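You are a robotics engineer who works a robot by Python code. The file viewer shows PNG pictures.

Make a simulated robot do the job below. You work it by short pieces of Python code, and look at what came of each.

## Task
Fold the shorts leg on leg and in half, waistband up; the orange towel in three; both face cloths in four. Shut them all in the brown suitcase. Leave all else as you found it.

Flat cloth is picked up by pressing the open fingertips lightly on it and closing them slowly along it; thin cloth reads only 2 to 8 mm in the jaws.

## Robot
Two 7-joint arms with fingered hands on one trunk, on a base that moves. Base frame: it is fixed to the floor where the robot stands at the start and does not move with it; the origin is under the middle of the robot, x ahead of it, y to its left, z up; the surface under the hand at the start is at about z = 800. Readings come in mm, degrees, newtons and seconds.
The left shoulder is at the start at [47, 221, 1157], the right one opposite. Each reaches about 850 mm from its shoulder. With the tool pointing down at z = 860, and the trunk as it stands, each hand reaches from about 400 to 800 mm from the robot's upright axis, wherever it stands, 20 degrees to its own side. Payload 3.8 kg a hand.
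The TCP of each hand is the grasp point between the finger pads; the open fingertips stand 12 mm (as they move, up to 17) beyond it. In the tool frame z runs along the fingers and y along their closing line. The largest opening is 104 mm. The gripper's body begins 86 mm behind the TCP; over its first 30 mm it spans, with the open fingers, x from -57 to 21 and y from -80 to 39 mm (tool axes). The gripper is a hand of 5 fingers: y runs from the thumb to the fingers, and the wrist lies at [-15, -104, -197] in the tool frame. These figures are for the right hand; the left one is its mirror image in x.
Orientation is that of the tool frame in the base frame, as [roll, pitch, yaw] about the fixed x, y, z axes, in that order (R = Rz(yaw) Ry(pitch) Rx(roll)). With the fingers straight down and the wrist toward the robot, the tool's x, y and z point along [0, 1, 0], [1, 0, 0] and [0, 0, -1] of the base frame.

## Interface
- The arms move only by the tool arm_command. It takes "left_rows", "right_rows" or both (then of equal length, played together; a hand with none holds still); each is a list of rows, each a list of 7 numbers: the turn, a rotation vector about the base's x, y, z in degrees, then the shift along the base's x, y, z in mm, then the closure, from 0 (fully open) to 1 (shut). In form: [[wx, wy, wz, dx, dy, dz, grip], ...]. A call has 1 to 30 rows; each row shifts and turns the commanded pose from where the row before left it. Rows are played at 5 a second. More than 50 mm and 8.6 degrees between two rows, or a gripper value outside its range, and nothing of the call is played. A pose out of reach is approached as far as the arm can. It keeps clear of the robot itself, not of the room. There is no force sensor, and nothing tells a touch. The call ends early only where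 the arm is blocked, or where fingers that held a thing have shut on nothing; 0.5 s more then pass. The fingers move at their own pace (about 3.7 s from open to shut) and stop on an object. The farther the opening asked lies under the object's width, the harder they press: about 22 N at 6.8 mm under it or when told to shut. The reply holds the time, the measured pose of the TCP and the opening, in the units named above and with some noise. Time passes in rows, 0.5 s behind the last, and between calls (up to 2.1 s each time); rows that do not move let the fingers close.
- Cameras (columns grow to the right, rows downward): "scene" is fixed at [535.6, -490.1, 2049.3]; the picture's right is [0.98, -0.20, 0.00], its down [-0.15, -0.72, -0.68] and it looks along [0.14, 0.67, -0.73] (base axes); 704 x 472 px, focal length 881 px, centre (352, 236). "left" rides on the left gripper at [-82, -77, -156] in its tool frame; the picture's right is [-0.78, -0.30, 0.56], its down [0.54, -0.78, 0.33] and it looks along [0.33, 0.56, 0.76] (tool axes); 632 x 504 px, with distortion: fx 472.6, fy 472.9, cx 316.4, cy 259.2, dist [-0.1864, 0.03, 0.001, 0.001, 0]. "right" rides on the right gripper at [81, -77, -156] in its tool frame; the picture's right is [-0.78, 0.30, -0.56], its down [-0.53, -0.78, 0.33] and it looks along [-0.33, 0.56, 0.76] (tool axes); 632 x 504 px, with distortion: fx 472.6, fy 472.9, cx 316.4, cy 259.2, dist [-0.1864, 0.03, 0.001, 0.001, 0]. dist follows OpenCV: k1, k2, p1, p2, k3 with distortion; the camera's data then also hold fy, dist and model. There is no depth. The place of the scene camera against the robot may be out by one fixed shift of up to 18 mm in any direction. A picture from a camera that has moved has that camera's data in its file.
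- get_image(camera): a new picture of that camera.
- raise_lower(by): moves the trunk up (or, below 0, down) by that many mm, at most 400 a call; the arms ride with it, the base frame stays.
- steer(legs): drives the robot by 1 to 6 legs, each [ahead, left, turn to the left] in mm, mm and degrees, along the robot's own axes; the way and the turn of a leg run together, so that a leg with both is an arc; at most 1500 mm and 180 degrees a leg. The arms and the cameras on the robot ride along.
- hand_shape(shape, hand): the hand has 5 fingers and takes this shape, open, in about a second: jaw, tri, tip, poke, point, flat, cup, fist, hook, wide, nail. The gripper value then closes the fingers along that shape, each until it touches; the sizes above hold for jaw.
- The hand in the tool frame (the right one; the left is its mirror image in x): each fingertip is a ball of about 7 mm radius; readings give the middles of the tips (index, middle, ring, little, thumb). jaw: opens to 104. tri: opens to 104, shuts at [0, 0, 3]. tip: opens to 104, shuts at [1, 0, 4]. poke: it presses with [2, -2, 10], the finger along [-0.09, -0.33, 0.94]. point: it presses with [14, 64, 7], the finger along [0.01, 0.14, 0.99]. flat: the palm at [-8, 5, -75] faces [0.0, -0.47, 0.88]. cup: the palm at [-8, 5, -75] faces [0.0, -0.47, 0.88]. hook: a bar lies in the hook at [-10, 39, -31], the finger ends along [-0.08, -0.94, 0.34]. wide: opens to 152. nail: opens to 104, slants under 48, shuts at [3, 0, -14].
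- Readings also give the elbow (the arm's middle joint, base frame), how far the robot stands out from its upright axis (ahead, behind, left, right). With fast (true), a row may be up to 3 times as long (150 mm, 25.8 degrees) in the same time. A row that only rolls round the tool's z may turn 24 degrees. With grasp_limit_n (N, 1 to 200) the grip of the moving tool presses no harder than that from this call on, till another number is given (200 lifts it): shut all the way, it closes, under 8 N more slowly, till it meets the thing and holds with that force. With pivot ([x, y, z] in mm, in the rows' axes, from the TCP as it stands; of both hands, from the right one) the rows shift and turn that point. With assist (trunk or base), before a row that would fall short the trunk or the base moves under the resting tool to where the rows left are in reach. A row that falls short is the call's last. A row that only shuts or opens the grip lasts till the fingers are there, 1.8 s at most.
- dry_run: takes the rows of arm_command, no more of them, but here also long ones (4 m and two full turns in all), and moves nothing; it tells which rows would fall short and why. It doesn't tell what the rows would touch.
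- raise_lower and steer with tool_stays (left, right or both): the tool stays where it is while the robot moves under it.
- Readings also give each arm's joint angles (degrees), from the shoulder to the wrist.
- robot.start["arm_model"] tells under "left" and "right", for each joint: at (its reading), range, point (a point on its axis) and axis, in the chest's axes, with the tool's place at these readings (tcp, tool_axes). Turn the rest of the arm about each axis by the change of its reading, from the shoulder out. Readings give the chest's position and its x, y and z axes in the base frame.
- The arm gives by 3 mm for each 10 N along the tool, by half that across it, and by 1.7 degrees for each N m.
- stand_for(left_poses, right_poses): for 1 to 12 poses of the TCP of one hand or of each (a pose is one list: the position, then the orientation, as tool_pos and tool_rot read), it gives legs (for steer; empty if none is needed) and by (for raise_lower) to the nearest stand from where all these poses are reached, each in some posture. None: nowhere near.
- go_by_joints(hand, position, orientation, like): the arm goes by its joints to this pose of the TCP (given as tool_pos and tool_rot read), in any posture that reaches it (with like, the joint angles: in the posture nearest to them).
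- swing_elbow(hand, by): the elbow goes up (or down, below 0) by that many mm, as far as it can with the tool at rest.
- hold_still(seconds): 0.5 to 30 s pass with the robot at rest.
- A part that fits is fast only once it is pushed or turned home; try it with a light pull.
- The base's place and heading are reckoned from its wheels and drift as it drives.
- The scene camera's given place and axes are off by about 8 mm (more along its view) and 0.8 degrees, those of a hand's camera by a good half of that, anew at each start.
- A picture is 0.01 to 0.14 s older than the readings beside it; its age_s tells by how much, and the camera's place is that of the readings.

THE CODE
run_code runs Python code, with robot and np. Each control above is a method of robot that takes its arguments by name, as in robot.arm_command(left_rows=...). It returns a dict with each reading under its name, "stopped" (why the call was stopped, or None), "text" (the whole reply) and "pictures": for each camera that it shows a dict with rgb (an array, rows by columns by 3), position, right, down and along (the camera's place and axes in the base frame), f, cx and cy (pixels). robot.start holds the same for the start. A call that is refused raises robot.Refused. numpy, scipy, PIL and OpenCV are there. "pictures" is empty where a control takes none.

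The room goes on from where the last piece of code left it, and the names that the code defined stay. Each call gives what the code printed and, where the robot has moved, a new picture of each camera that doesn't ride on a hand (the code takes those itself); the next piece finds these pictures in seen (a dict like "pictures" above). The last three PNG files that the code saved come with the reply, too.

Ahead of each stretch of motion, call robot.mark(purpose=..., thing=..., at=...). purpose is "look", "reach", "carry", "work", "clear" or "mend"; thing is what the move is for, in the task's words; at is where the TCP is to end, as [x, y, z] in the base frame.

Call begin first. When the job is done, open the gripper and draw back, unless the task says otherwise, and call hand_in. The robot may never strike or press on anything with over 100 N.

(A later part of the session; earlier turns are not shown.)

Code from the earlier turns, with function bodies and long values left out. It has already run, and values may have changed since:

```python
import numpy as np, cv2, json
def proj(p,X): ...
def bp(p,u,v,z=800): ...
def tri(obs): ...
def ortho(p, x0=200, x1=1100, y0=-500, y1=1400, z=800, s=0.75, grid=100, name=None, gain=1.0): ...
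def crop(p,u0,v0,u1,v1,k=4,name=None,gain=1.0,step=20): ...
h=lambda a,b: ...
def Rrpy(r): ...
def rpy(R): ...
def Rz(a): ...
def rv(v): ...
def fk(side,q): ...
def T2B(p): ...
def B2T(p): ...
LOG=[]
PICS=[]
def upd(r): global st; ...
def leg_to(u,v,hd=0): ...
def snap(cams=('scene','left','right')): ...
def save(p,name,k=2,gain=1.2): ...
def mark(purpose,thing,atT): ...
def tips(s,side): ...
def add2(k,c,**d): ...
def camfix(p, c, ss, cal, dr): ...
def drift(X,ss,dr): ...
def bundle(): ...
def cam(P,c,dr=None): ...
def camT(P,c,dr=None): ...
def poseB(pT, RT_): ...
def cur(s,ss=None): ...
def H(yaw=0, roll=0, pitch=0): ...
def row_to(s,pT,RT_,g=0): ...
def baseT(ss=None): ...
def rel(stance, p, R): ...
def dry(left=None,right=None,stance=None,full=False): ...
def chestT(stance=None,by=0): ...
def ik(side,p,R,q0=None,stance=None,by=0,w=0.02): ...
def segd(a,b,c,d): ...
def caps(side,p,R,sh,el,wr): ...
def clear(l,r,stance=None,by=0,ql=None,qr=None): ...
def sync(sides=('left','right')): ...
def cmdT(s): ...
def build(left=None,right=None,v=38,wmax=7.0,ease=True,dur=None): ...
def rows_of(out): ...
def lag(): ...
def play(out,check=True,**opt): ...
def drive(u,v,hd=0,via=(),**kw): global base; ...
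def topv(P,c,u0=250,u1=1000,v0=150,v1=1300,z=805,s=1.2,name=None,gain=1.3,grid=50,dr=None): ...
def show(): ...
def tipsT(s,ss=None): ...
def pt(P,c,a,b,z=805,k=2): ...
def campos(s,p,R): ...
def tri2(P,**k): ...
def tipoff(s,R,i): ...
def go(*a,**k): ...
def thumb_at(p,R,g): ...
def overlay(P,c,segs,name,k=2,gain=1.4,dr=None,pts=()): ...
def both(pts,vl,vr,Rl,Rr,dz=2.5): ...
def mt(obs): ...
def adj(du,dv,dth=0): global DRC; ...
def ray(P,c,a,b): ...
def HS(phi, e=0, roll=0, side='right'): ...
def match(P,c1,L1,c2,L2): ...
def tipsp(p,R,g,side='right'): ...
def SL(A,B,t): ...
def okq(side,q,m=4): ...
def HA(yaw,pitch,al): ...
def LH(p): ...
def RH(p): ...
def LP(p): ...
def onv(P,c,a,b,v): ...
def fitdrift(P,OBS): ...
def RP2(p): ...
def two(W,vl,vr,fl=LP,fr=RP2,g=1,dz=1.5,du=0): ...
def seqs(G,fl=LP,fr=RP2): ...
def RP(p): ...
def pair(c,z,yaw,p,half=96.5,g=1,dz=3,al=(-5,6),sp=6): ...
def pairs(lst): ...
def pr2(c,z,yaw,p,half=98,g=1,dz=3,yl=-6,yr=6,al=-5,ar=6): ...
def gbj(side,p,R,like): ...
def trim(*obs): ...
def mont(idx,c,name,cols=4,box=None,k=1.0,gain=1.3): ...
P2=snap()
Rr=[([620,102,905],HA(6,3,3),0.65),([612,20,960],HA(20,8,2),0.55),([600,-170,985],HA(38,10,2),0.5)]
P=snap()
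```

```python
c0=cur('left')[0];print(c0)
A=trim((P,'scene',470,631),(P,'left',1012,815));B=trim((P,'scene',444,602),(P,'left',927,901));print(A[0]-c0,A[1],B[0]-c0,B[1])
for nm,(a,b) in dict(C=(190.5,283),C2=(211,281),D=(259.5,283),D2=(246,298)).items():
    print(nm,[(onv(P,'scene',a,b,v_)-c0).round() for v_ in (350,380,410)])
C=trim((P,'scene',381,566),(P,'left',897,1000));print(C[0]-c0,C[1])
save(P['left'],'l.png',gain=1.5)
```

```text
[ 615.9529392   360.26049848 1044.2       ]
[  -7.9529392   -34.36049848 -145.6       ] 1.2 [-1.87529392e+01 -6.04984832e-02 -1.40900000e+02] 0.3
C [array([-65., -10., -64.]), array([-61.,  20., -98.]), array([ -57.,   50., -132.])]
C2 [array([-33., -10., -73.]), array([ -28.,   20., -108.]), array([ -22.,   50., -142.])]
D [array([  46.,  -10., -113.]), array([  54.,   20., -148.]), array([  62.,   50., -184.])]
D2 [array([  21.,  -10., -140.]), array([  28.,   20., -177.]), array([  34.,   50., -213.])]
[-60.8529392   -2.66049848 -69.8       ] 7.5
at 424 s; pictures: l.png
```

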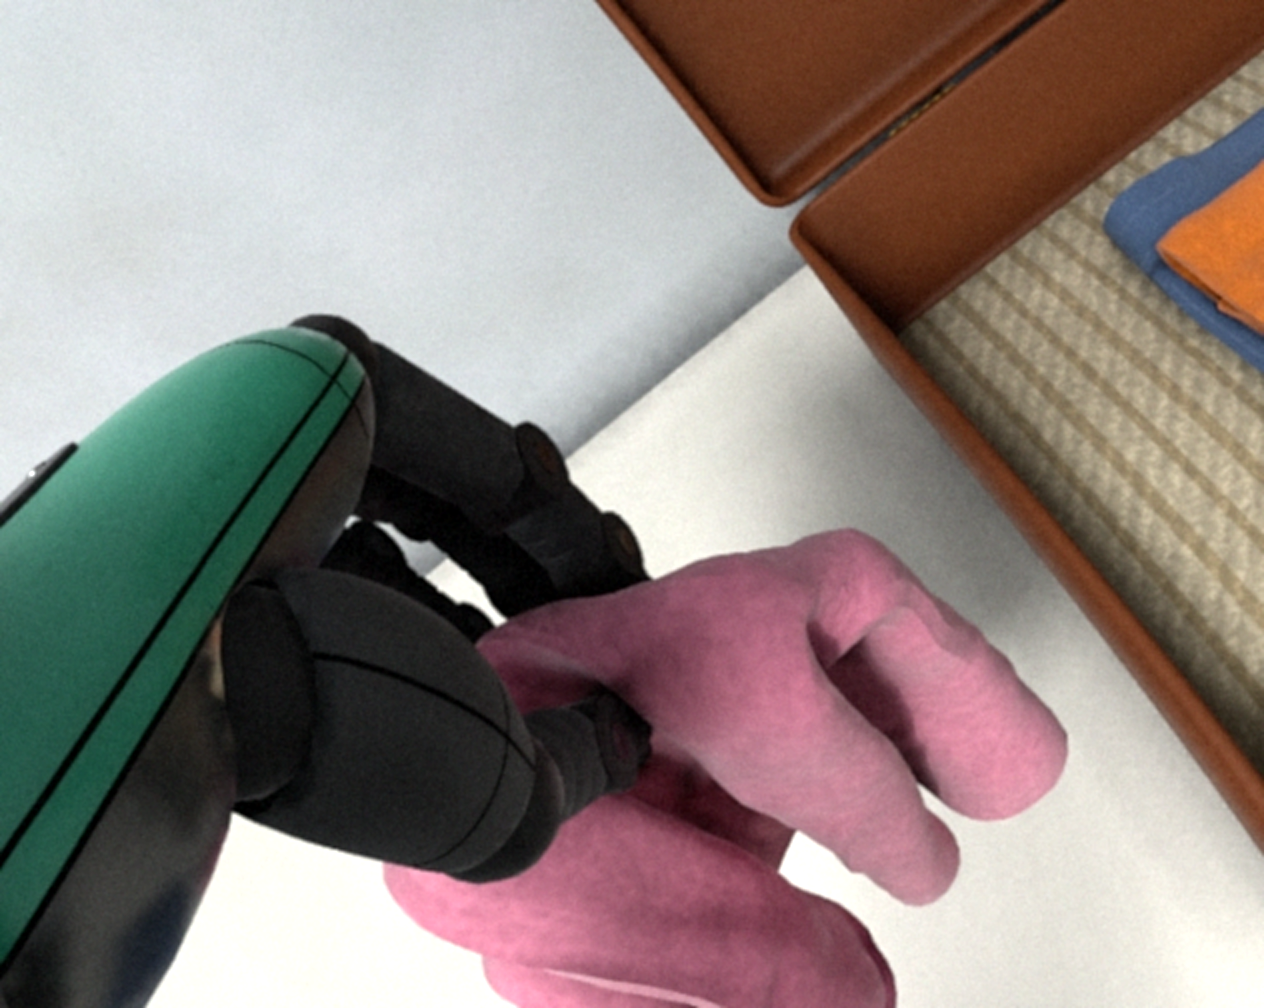

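```python
mark('carry','pink face cloth',[780,64,886])
L=[([616,200,1045],HA(-3,8,-1),1),([617,85,1025],HA(0,7,-1),1),([618,64,984],HA(0,6,-1),1)]
print(dry(left=L+[([700,64,962],HA(0,4,-1),1),([782,64,886],HA(0,6,-1),1),([808,64,886],HA(0,12,-1),1)]));clear(L[-1][:2],cur('right')[:2])
go(left=L,v=[36,28,14])
robot.hold_still(seconds=0.5) if False else None
show();P=snap();save(P['left'],'l.png',gain=1.6);save(P['right'],'r.png',gain=1.4);crop(P['scene'],200,350,400,472,k=6,name='s.png',gain=1.6)
```

```text
every row is in reach
None gap 110 (6, 6) L err 0.0 [ 67.  19. -41. 100.  24. -97.  44.] el [323. 297. 987.] | R err 0.0 [ 83.  58. -64. 101.  84. -56.   2.] el [ 242. -453. 1085.]
ok lag {'left': [1.2, -0.7, -0.8], 'right': [0.5, 0.5, 0.2]} w 8.4 51.3 t 427.5
left T [619.2  63.3 983.2] rpyT [173.7   0.6  90. ] w 8.4 elbowT [325. 305. 996.] q [68, 20, -44, 99, 26, -96, 46]
right T [ 600.5 -169.5  985.2] rpyT [169.8  -1.9 128.3] w 51.3 elbowT [ 241. -453. 1086.] q [83, 58, -64, 101, 84, -56, 2]
base [15.   5.2 -0.6] chest z 1129.7 travel [-203.0, 253.0] t 427.5
at 428 s; pictures: scene, l.png, r.png, s.png
```

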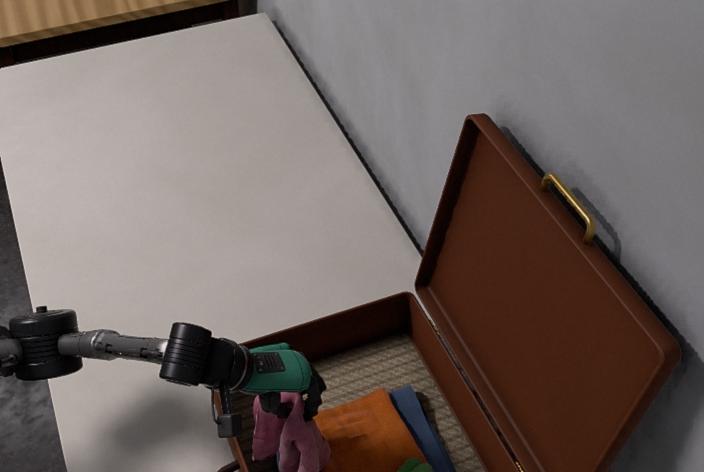

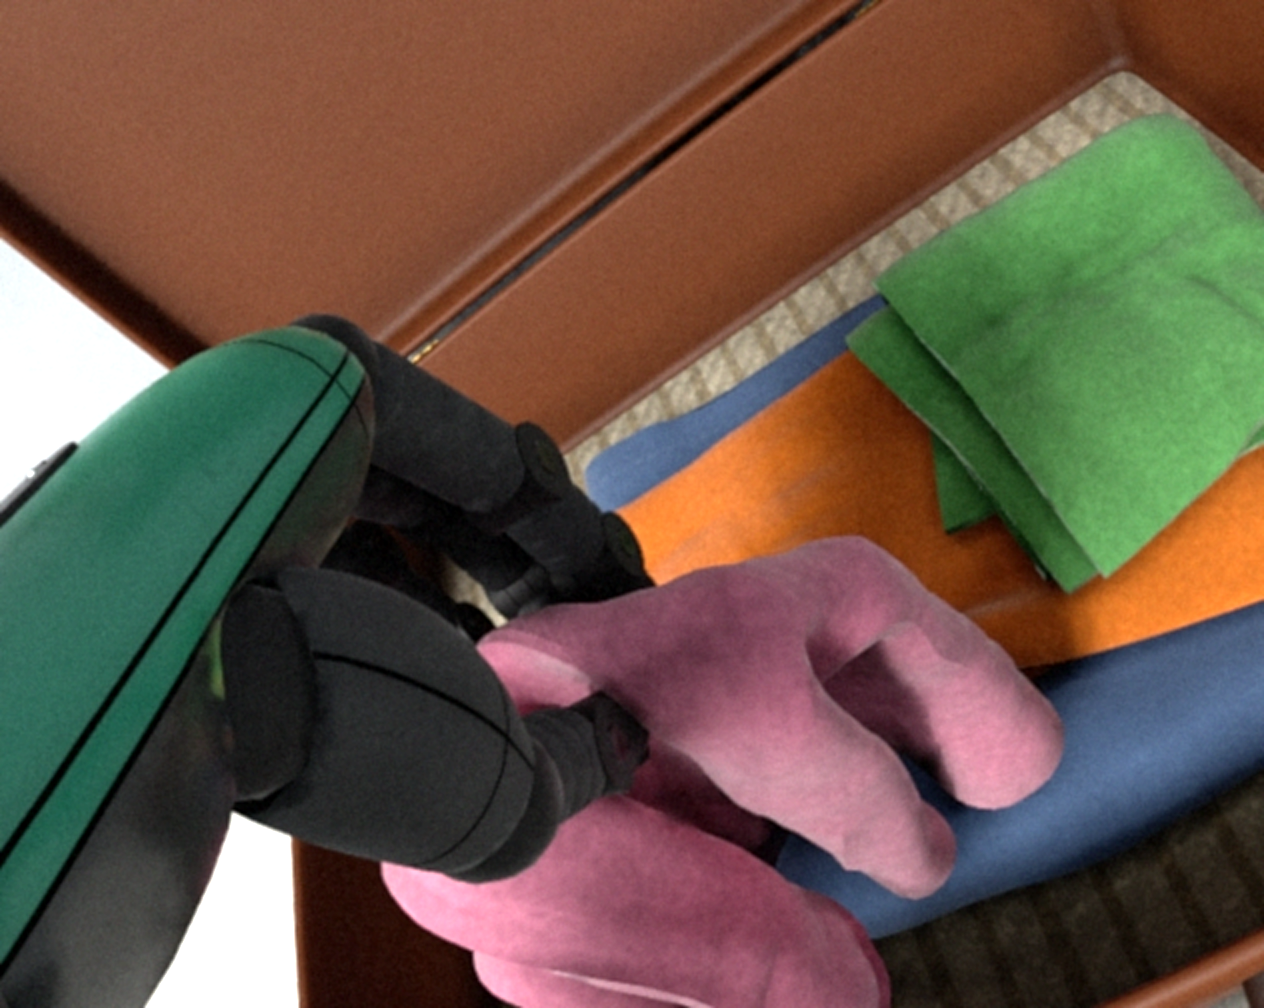

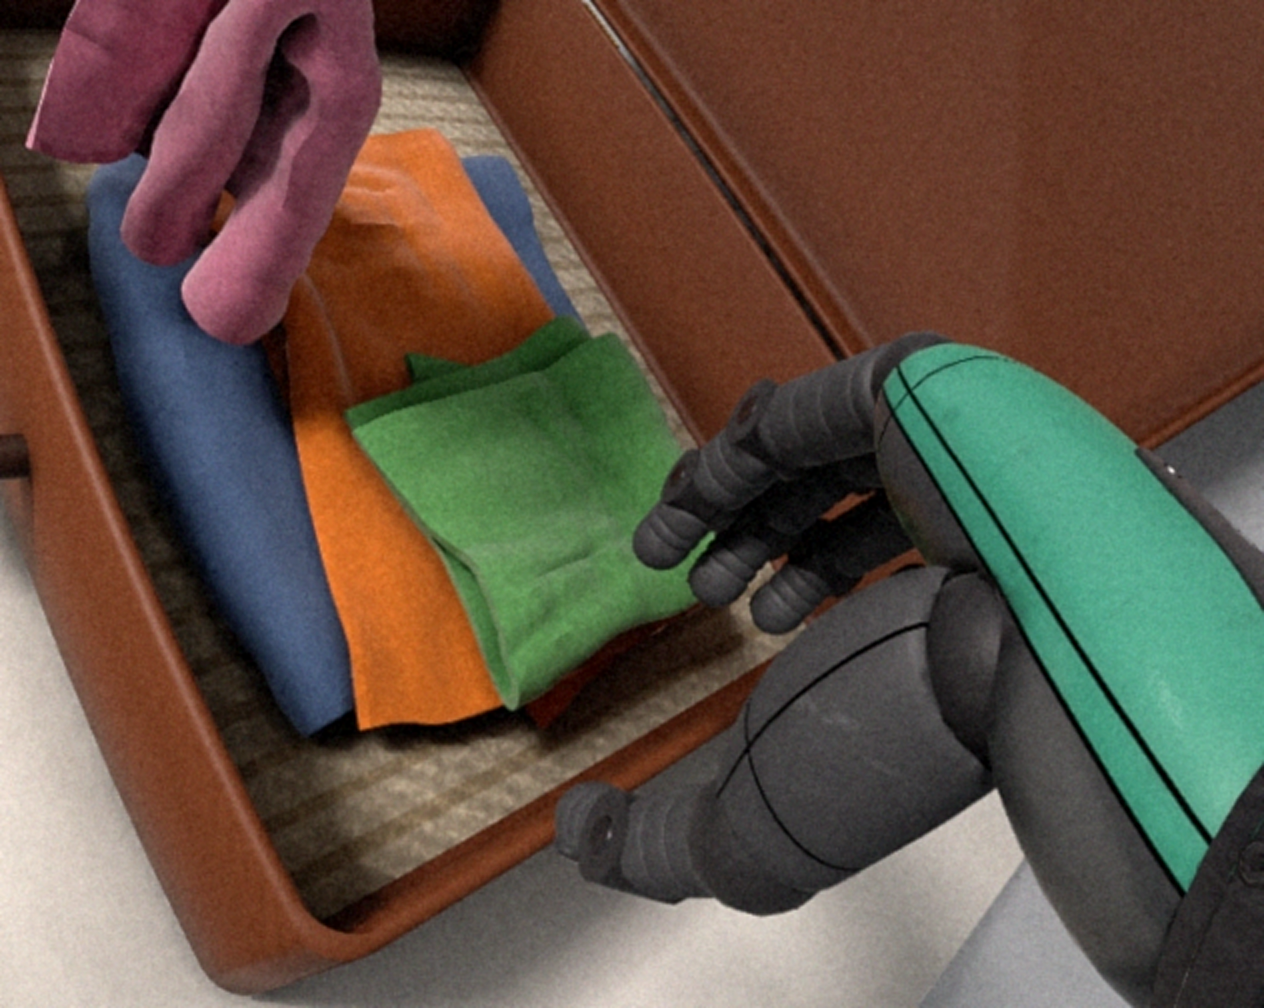

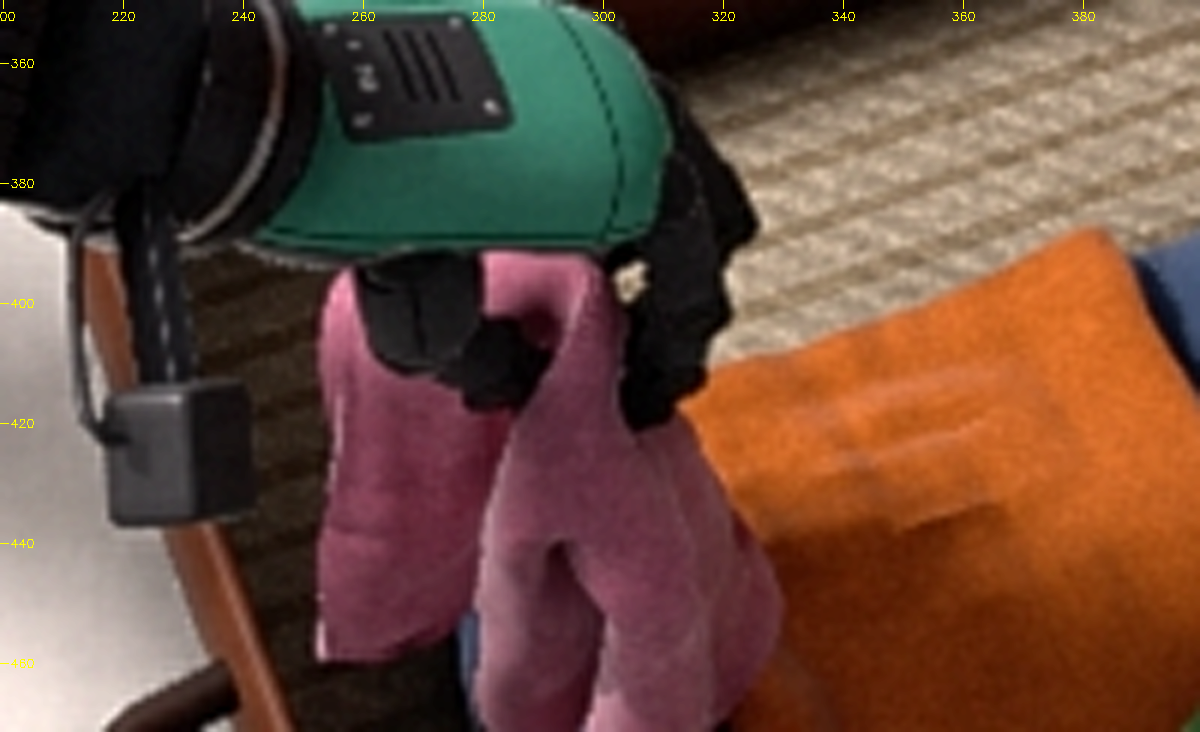

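```python
print(trim((P,'left',1005,775),(P,'right',235,318)),trim((P,'left',925,870),(P,'right',160,243)),trim((P,'right',28,148),(P,'scene',506,919)))
for v_ in (50,65,80,95): print(onv(P,'scene',330,450,v_), onv(P,'scene',321,468,v_))
print(trim((P,'right',345,190),(P,'scene',660,900)))
```

```text
(array([617.2,  18.3, 864.8]), np.float64(12.4)) (array([599.3,  48.7, 873. ]), np.float64(9.2)) (array([551.4,  53.3, 915.1]), np.float64(1.1))
[667.4  50.  870.1] [652.3  50.  826.9]
[673.2  65.  842.3] [657.8  65.  798.1]
[679.1  80.  814.6] [663.3  80.  769.4]
[684.9  95.  786.9] [668.8  95.  740.6]
(array([657. ,  28.5, 914.3]), np.float64(2.2))
at 428 s; pictures: none, as the robot has not moved
```

```python
L=[([u_,v_,z_],HA(y_,p_,-1),1) for u_,v_,z_,y_,p_ in [(626,65,972,-14,6),(662,66,963,-22,5),(702,66,950,-22,4),(738,66,923,-20,4),(763,66,899,-16,4),(777,66,885,-12,5)]]
print(dry(left=L))
go(left=L,v=16)
show();P=snap();save(P['left'],'l.png',gain=1.6);save(P['right'],'r.png',gain=1.4);crop(P['scene'],250,350,450,472,k=6,name='s.png',gain=1.6)
```

```text
every row is in reach
ok lag {'left': [0.6, -0.3, -0.9], 'right': [0.5, 0.5, 0.2]} w 8.4 51.3 t 432.1
left T [777.6  65.7 884.1] rpyT [174.8   1.   78. ] w 8.4 elbowT [ 354.  223. 1042.] q [80, 4, -45, 40, 35, -58, 14]
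right T [ 600.5 -169.5  985.2] rpyT [169.8  -1.9 128.3] w 51.3 elbowT [ 241. -453. 1086.] q [83, 58, -64, 101, 84, -56, 2]
base [15.   5.2 -0.6] chest z 1129.3 travel [-203.0, 253.0] t 432.1
at 432 s; pictures: scene, l.png, r.png, s.png
```

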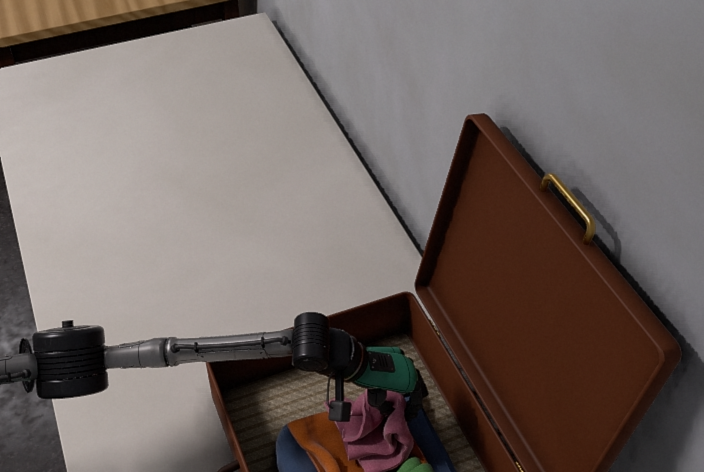

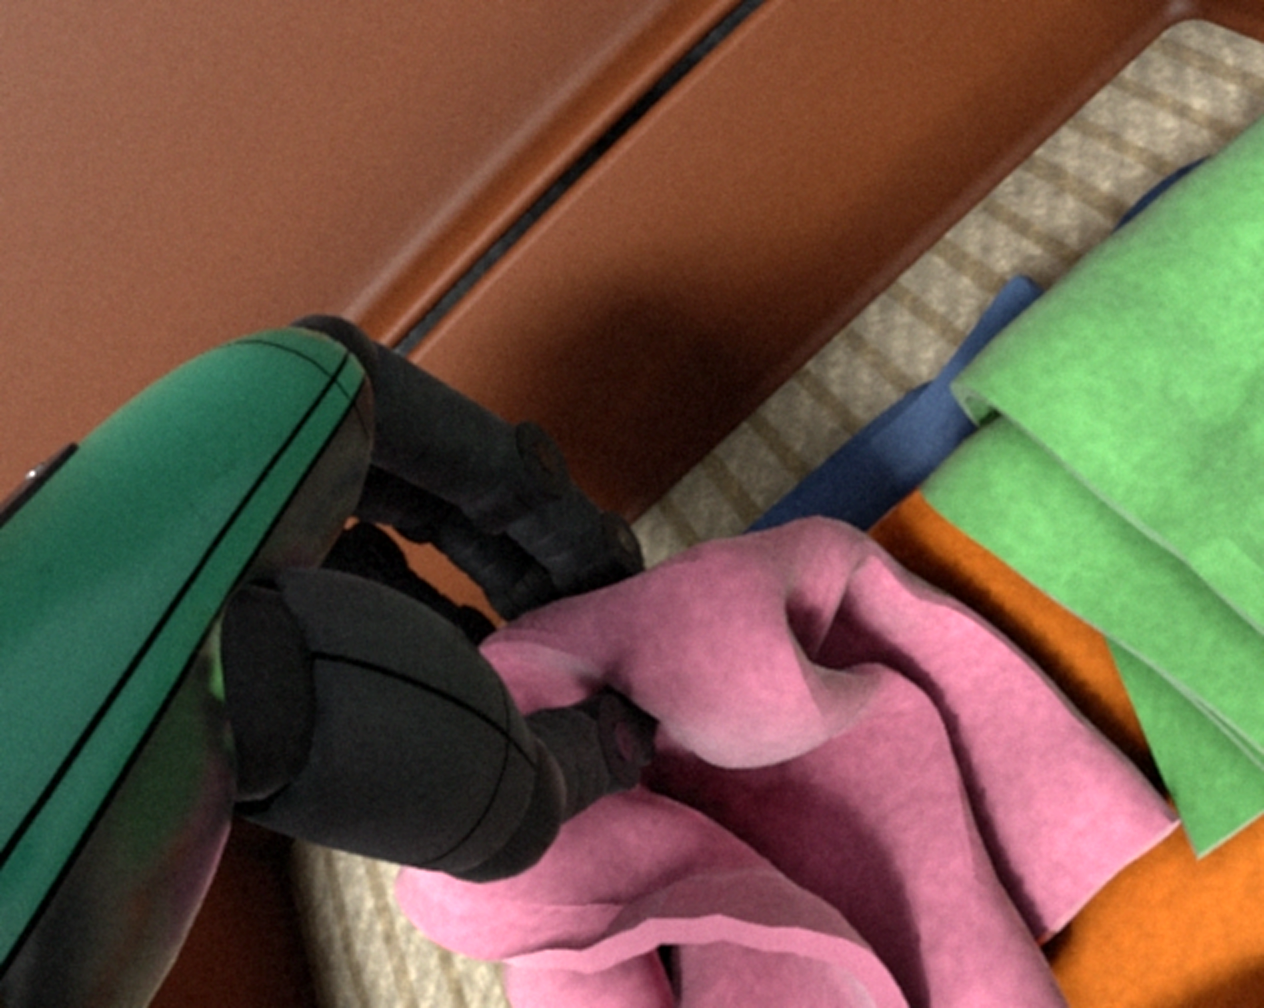

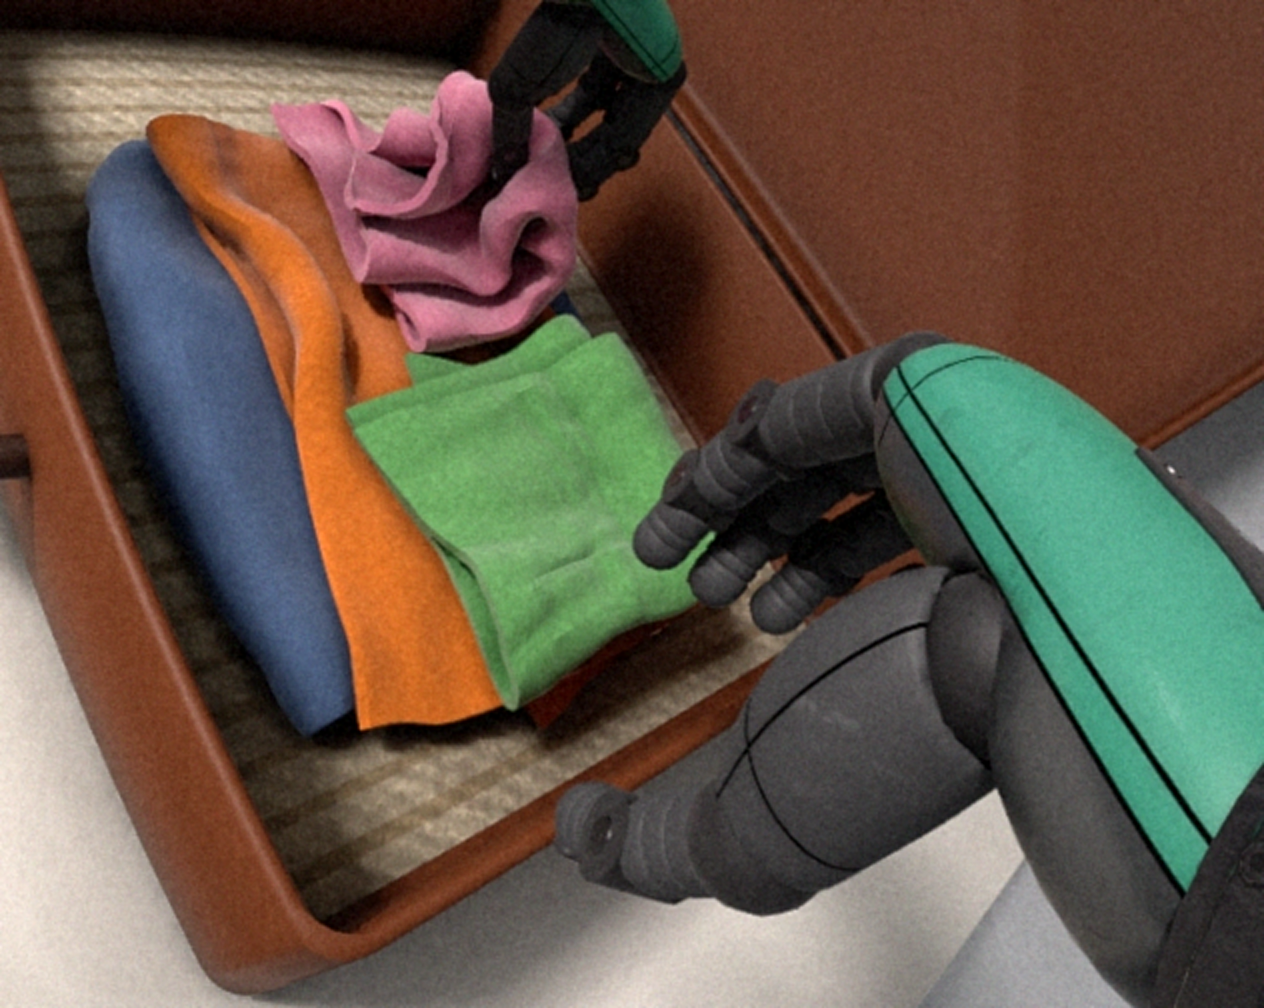

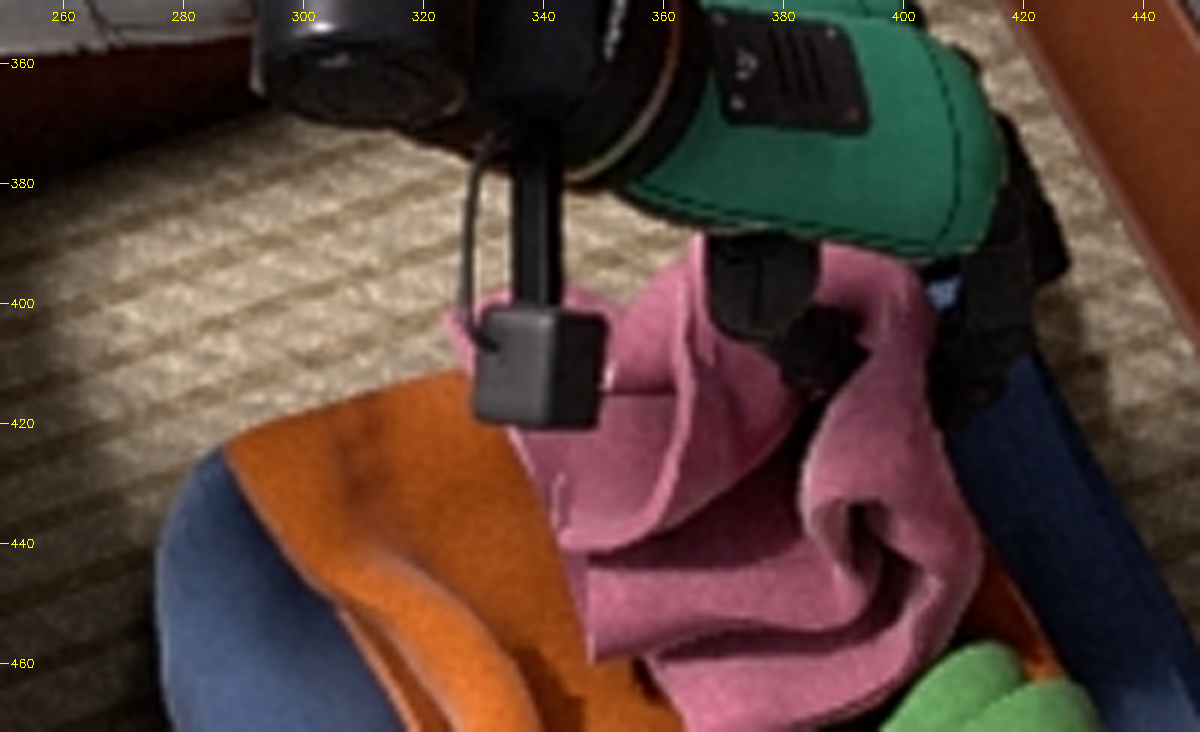

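```python
mark('clear','pink face cloth',[725,105,985])
L=[([779,66,880],HA(-12,5,-1),1),([791,65,880],HA(-11,8,-1),0.8),([804,64,884],HA(-10,11,-1),0.52),([800,66,935],HA(-10,11,-1),0.45),([725,110,985],HA(-8,5,-1),0.45)]
print(dry(left=L))
go(left=L,dur=[1,4,5,3,4],ease=False)
show();P=snap();save(P['left'],'l.png',gain=1.5);crop(P['right'],100,10,350,240,k=4,name='r.png',gain=1.4);topv(P,'left',600,860,-40,220,z=862,s=3.8,name='s.png',gain=1.5)
```

```text
every row is in reach
ok lag {'left': [0.6, -0.3, -0.6], 'right': [0.4, 0.4, 0.1]} w 55.9 51.3 t 436.0
left T [725.6 109.7 984.4] rpyT [174.7   0.5  82.2] w 55.9 elbowT [ 345.  294. 1039.] q [78, 18, -42, 70, 35, -78, 24]
right T [ 600.4 -169.6  985.1] rpyT [169.8  -1.9 128.3] w 51.3 elbowT [ 241. -453. 1086.] q [83, 58, -64, 101, 84, -56, 2]
base [14.9  5.2 -0.6] chest z 1129.5 travel [-203.0, 253.0] t 436.0
at 436 s; pictures: scene, l.png, r.png, s.png
```

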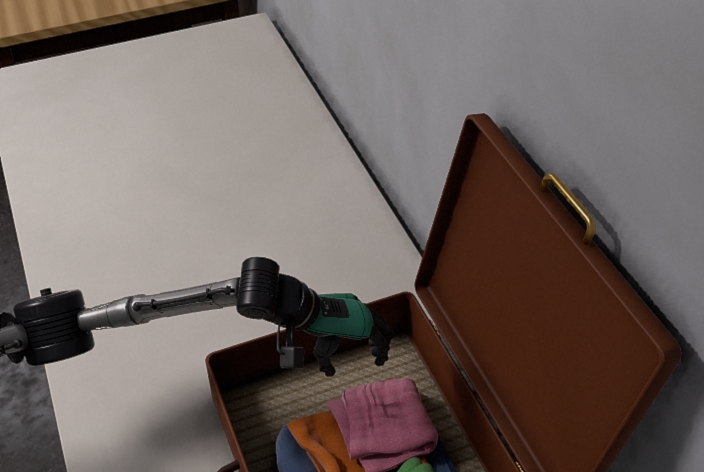

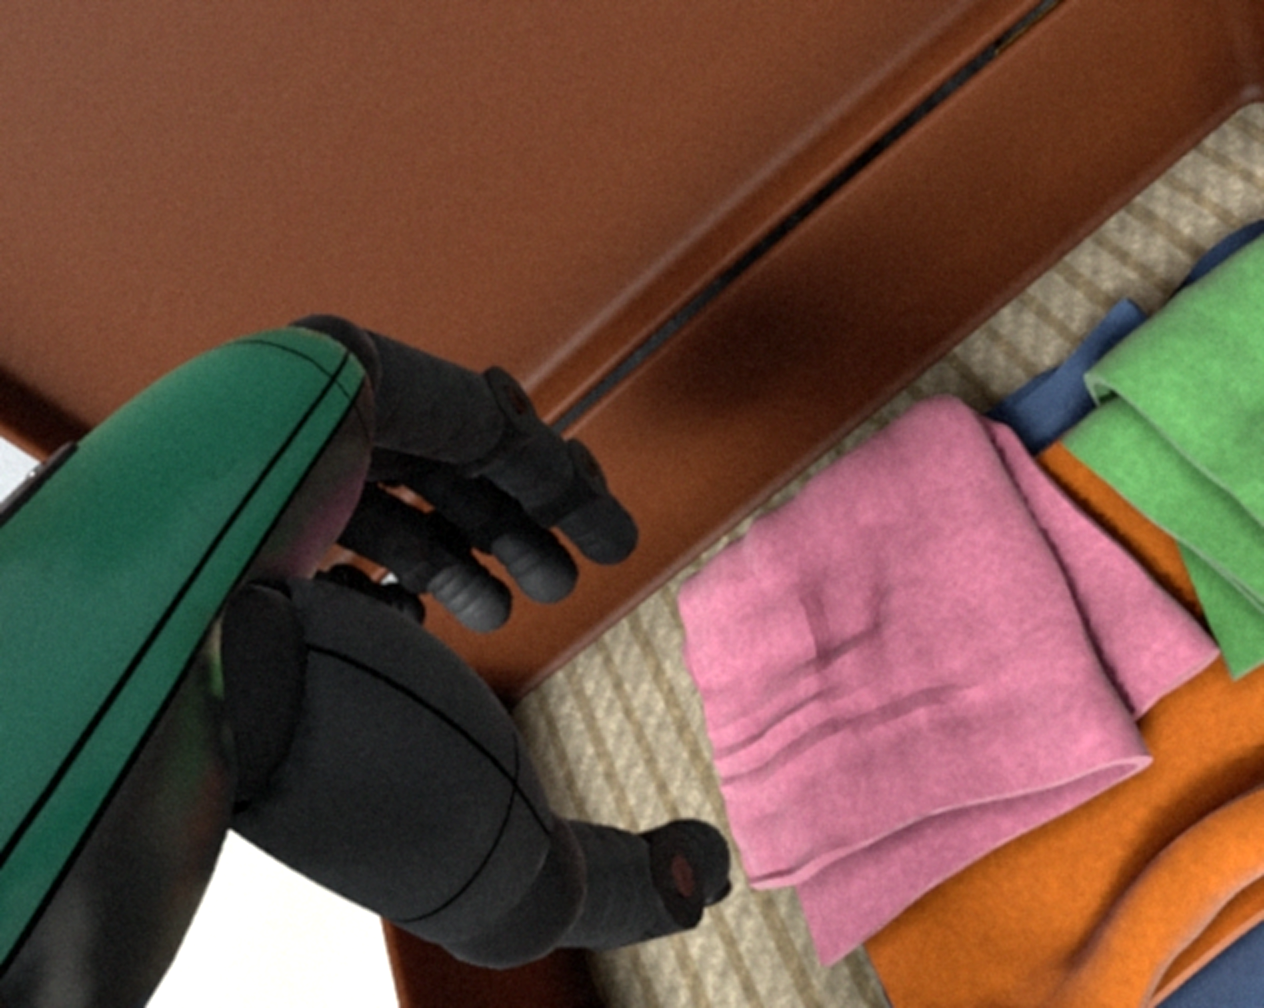

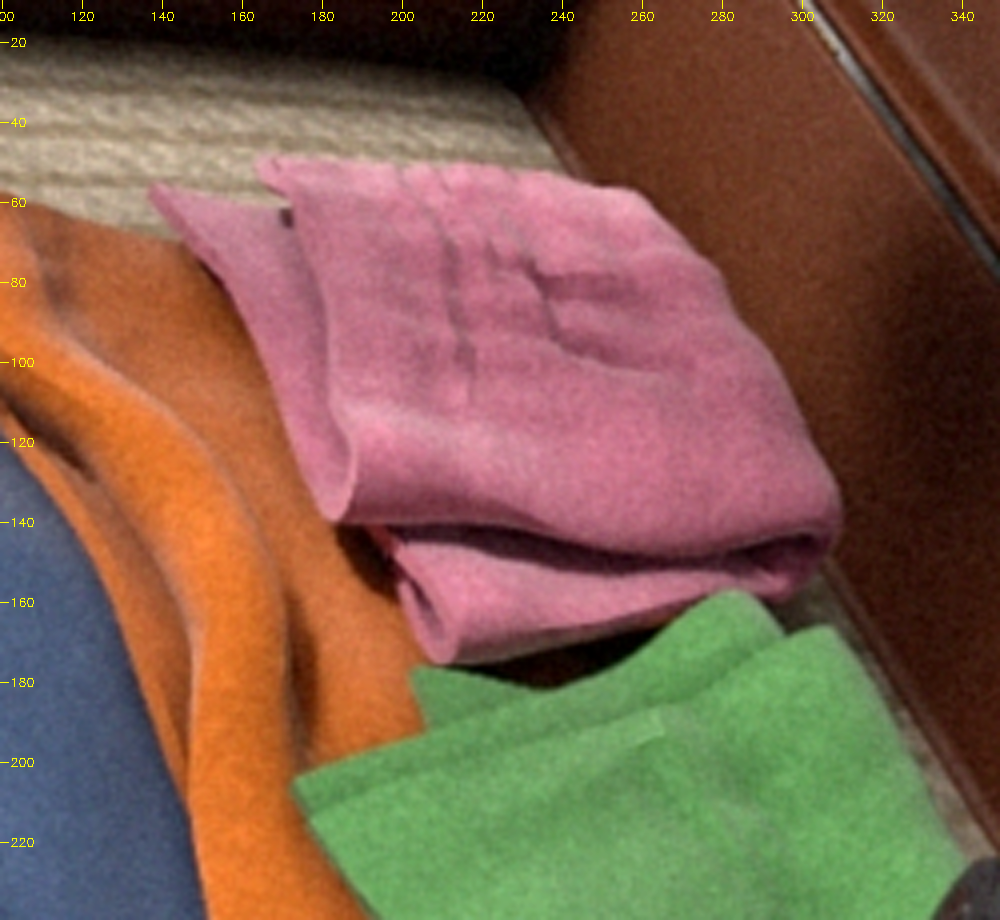

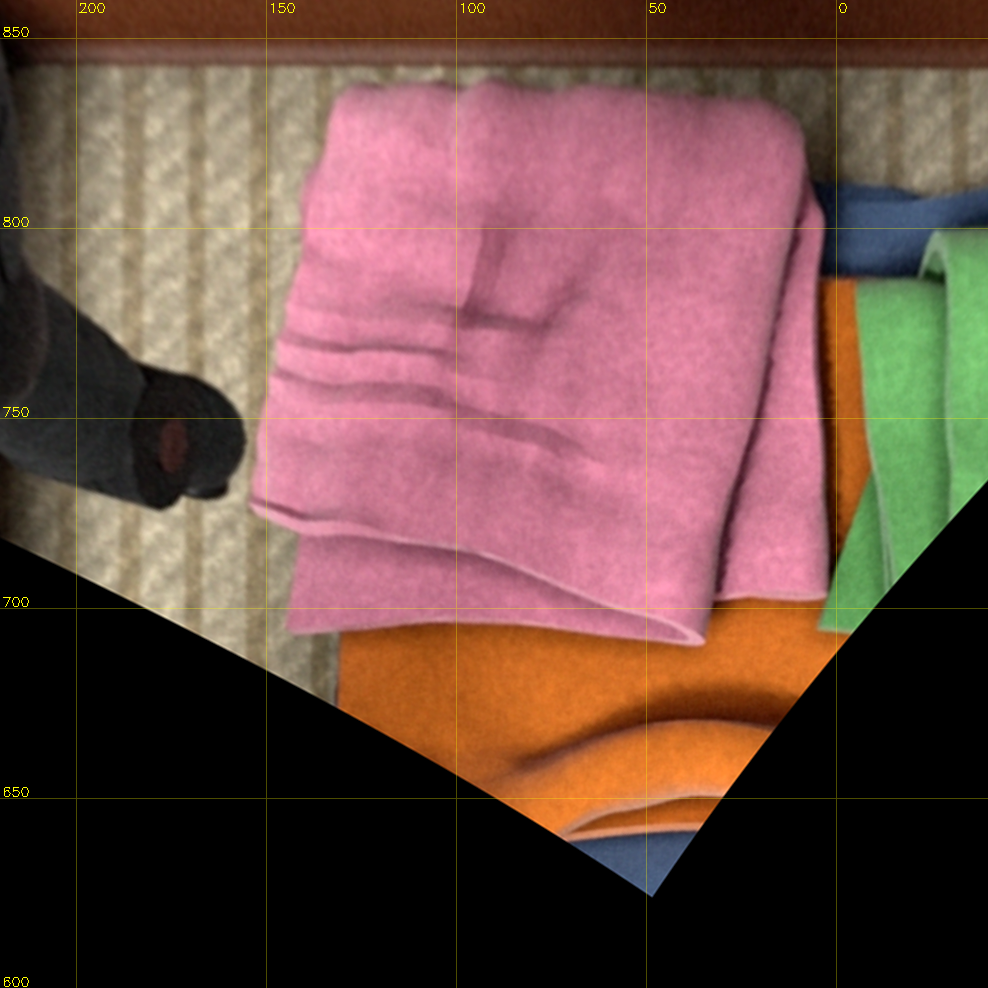

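```python
print(robot.start['text'][:1500])
for i in [0,40,70,96,104]:
    print(i,PICS[i]['st'].get('stands out'),PICS[i]['st'].get('robot x, y, heading'),PICS[i]['st'].get('chest position'))
mont([0,43,44,70,72,96],'scene','a.png',cols=3,k=0.85,gain=1.5)
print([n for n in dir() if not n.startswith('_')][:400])
```

```text
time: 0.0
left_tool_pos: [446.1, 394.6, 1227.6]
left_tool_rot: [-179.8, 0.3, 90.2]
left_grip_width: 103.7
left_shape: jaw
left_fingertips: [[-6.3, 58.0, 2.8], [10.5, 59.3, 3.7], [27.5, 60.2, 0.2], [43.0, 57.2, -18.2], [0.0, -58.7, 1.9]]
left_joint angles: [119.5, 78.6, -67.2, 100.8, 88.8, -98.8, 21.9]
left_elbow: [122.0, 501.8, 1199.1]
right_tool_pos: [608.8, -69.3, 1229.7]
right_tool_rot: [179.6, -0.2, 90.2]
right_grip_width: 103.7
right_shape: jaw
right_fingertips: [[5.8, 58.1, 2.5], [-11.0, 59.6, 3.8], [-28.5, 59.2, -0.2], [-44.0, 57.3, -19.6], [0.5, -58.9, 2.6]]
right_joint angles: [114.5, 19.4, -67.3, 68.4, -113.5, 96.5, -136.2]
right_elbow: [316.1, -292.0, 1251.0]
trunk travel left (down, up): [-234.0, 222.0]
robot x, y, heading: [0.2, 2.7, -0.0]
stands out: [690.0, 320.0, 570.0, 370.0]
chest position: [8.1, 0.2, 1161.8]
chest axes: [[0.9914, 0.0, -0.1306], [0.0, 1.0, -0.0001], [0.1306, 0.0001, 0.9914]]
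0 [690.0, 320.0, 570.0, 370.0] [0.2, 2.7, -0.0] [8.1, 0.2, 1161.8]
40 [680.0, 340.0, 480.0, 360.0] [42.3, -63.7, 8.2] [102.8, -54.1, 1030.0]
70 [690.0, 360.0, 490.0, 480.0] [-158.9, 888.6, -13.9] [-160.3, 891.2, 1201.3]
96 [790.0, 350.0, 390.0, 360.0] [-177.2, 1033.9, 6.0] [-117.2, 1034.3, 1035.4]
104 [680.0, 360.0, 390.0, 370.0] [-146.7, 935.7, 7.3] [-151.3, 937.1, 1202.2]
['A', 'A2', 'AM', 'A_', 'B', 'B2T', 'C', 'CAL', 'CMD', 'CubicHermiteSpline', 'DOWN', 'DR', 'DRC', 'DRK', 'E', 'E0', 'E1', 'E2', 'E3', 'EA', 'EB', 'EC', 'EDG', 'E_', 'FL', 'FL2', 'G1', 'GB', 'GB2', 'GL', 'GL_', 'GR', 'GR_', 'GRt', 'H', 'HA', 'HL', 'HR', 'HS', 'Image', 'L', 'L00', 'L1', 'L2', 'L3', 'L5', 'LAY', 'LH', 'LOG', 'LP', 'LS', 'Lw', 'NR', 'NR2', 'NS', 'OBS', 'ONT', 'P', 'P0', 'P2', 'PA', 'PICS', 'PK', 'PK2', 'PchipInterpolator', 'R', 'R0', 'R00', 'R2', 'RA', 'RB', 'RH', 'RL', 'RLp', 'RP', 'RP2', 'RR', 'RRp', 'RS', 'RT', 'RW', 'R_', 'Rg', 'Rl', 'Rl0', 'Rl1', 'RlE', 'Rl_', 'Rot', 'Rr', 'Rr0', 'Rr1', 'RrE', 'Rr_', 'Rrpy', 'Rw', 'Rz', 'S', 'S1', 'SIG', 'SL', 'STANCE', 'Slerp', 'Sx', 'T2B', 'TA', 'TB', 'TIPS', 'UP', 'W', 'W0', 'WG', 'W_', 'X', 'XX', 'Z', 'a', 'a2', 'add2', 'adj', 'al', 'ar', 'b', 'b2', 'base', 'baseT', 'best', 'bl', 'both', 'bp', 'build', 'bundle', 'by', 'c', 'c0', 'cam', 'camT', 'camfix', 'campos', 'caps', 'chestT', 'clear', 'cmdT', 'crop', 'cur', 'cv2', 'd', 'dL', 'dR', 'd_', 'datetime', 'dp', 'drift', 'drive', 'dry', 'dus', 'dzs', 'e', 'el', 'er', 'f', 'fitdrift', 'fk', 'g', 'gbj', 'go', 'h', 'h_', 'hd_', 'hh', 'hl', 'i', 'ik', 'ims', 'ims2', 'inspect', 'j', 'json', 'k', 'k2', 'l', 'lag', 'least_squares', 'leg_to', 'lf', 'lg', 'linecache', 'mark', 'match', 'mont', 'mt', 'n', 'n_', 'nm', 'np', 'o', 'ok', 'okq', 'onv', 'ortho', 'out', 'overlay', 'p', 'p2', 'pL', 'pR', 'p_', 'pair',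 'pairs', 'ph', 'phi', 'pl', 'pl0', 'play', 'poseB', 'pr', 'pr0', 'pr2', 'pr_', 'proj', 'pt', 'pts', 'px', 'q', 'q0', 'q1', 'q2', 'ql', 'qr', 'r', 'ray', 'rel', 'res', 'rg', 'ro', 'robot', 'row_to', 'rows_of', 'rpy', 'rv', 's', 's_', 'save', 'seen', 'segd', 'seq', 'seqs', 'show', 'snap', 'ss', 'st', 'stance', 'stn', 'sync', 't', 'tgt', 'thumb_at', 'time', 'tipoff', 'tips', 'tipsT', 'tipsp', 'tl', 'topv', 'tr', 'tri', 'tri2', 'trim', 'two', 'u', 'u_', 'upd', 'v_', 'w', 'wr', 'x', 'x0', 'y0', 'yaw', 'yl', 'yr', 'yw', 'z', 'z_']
at 436 s; pictures: a.png
```

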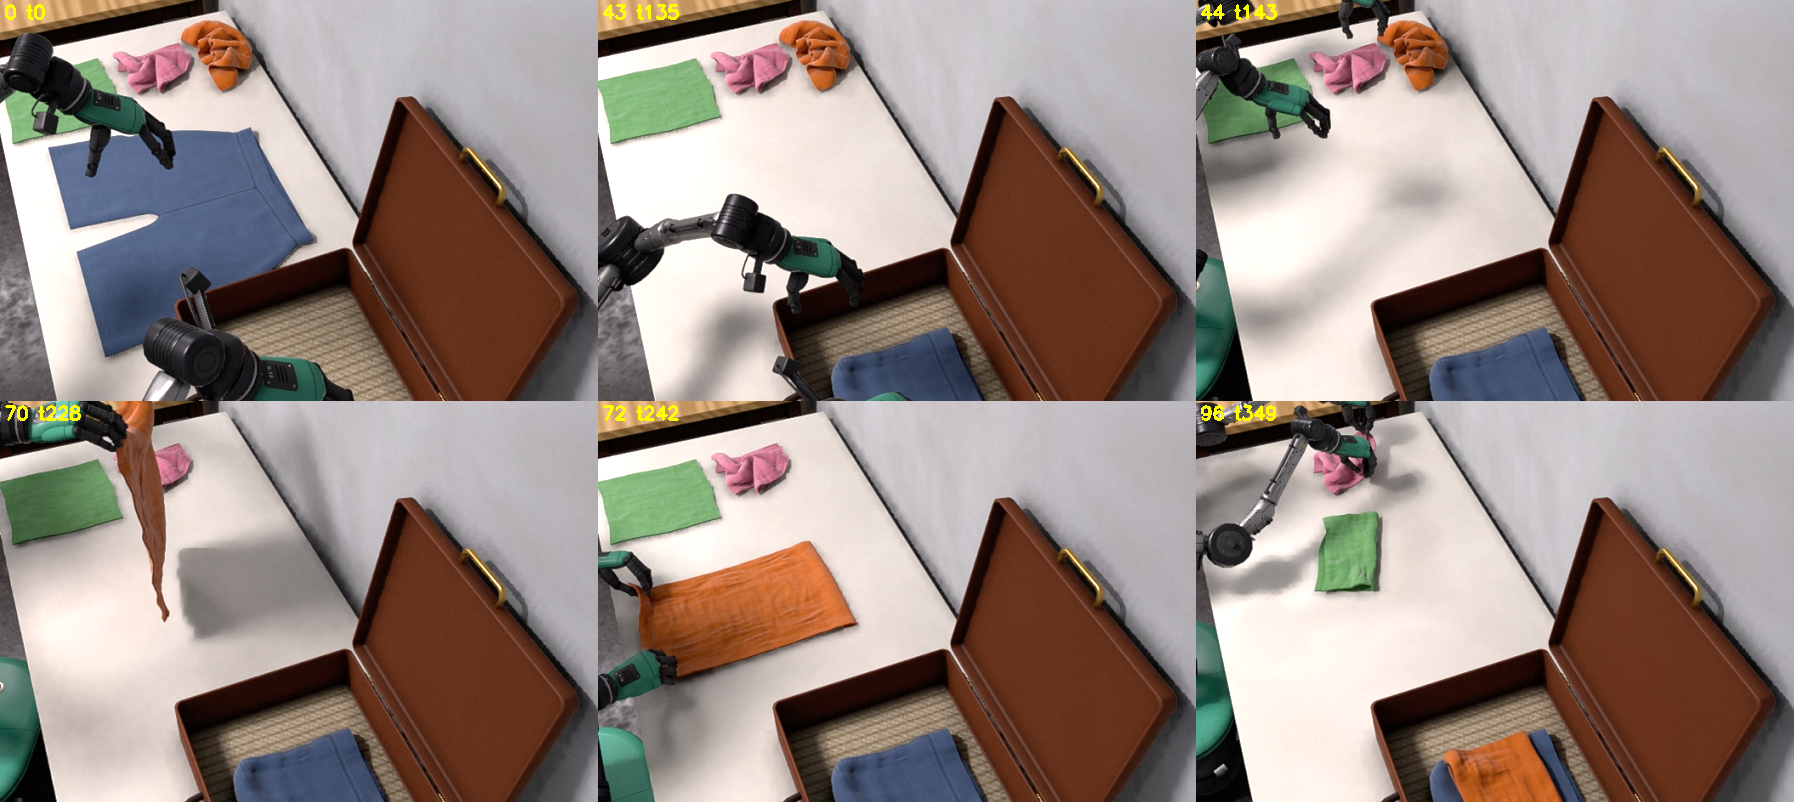

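```python
print(type(LOG),len(LOG));print(str(LOG[-3:])[:600])
for i,Q in enumerate(PICS):
    if 'scene' in Q and i in (1,2,3,4,5,44,46,48,52,55,70,72,74,76,82,83,87,90,92,96,104): print(i,Q['st']['robot x, y, heading'],B2T([*Q['st']['robot x, y, heading'][:2],0]).round(),Q['st']['stands out'],Q['st']['chest position'][2])
mont([1,3,5,44,55,70,72,76,83,90,96,104],'scene','a.png',cols=6,box=(0,150,100,472),k=2.6,gain=1.7)
```

```text
<class 'list'> 135
[{'stopped': None, 'time': 427.5, 'left_tool_pos': [597.5, 174.6, 983.2], 'left_tool_rot': [173.7, 0.6, 101.1], 'left_grip_width': 8.4, 'left_shape': 'jaw', 'left_fingertips': [[-6.6, 13.0, 4.3], [10.2, 17.2, 5.7], [27.2, 10.9, 1.0], [41.8, 9.5, -12.3], [4.3, -6.8, 1.0]], 'left_joint angles': [68.4, 20.4, -44.2, 99.4, 25.5, -96.0, 45.6], 'left_elbow': [262.1, 354.9, 996.0], 'right_tool_pos': [623.8, -57.5, 985.2], 'right_tool_rot': [169.8, -1.9, 139.4], 'right_grip_width': 51.3, 'right_shape': 'jaw', 'right_fingertips': [[6.4, 32.5, 3.9], [-11.3, 32.1, 4.1], [-27.6, 33.1, 0.3], [-42.5, 35.2, -
1 [-118.7, 582.1, 12.0] [ -2. 594.   0.] [690.0, 330.0, 570.0, 370.0] 1161.7
2 [-118.8, 582.1, 12.0] [ -2. 594.   0.] [680.0, 330.0, 570.0, 390.0] 1030.4
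3 [-173.3, 892.9, -14.0] [  5. 910.   0.] [690.0, 340.0, 570.0, 390.0] 1030.0
4 [-173.3, 892.9, -14.0] [  5. 910.   0.] [870.0, 340.0, 360.0, 350.0] 1030.2
5 [-173.3, 892.9, -14.0] [  5. 910.   0.] [870.0, 340.0, 360.0, 350.0] 1030.2
44 [-158.9, 888.6, -13.9] [ 18. 903.   0.] [720.0, 360.0, 500.0, 430.0] 1029.0
46 [-158.9, 888.6, -13.9] [ 18. 903.   0.] [800.0, 360.0, 500.0, 430.0] 1027.9
48 [-158.9, 888.6, -13.9] [ 18. 903.   0.] [780.0, 360.0, 400.0, 430.0] 1028.9
52 [-158.9, 888.6, -13.9] [ 18. 903.   0.] [710.0, 360.0, 450.0, 440.0] 1028.4
55 [-158.9, 888.6, -13.9] [ 18. 903.   0.] [740.0, 360.0, 470.0, 370.0] 1029.3
70 [-158.9, 888.6, -13.9] [ 18. 903.   0.] [690.0, 360.0, 490.0, 480.0] 1201.3
72 [-84.5, 591.9, 11.0] [ 33. 597.   0.] [380.0, 340.0, 560.0, 400.0] 1201.5
74 [-84.5, 591.9, 11.0] [ 33. 597.   0.] [520.0, 340.0, 490.0, 480.0] 1200.2
76 [-84.5, 591.9, 11.0] [ 33. 597.   0.] [700.0, 340.0, 430.0, 420.0] 1201.5
82 [-63.0, 430.4, 10.9] [ 23. 434.   0.] [650.0, 330.0, 410.0, 500.0] 1201.5
83 [-173.2, 932.8, 17.4] [ 13. 949.   0.] [650.0, 320.0, 410.0, 500.0] 1201.5
87 [-173.2, 933.1, 17.4] [ 13. 949.   0.] [590.0, 320.0, 360.0, 440.0] 1202.0
90 [-173.2, 933.1, 17.4] [ 13. 949.   0.] [720.0, 320.0, 340.0, 490.0] 1201.9
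92 [-177.3, 1033.9, 6.0] [  29. 1049.    0.] [730.0, 350.0, 420.0, 410.0] 1035.5
96 [-177.2, 1033.9, 6.0] [  29. 1049.    0.] [790.0, 350.0, 390.0, 360.0] 1035.4
104 [-146.7, 935.7, 7.3] [ 39. 946.   0.] [680.0, 360.0, 390.0, 370.0] 1202.2
at 436 s; pictures: a.png
```

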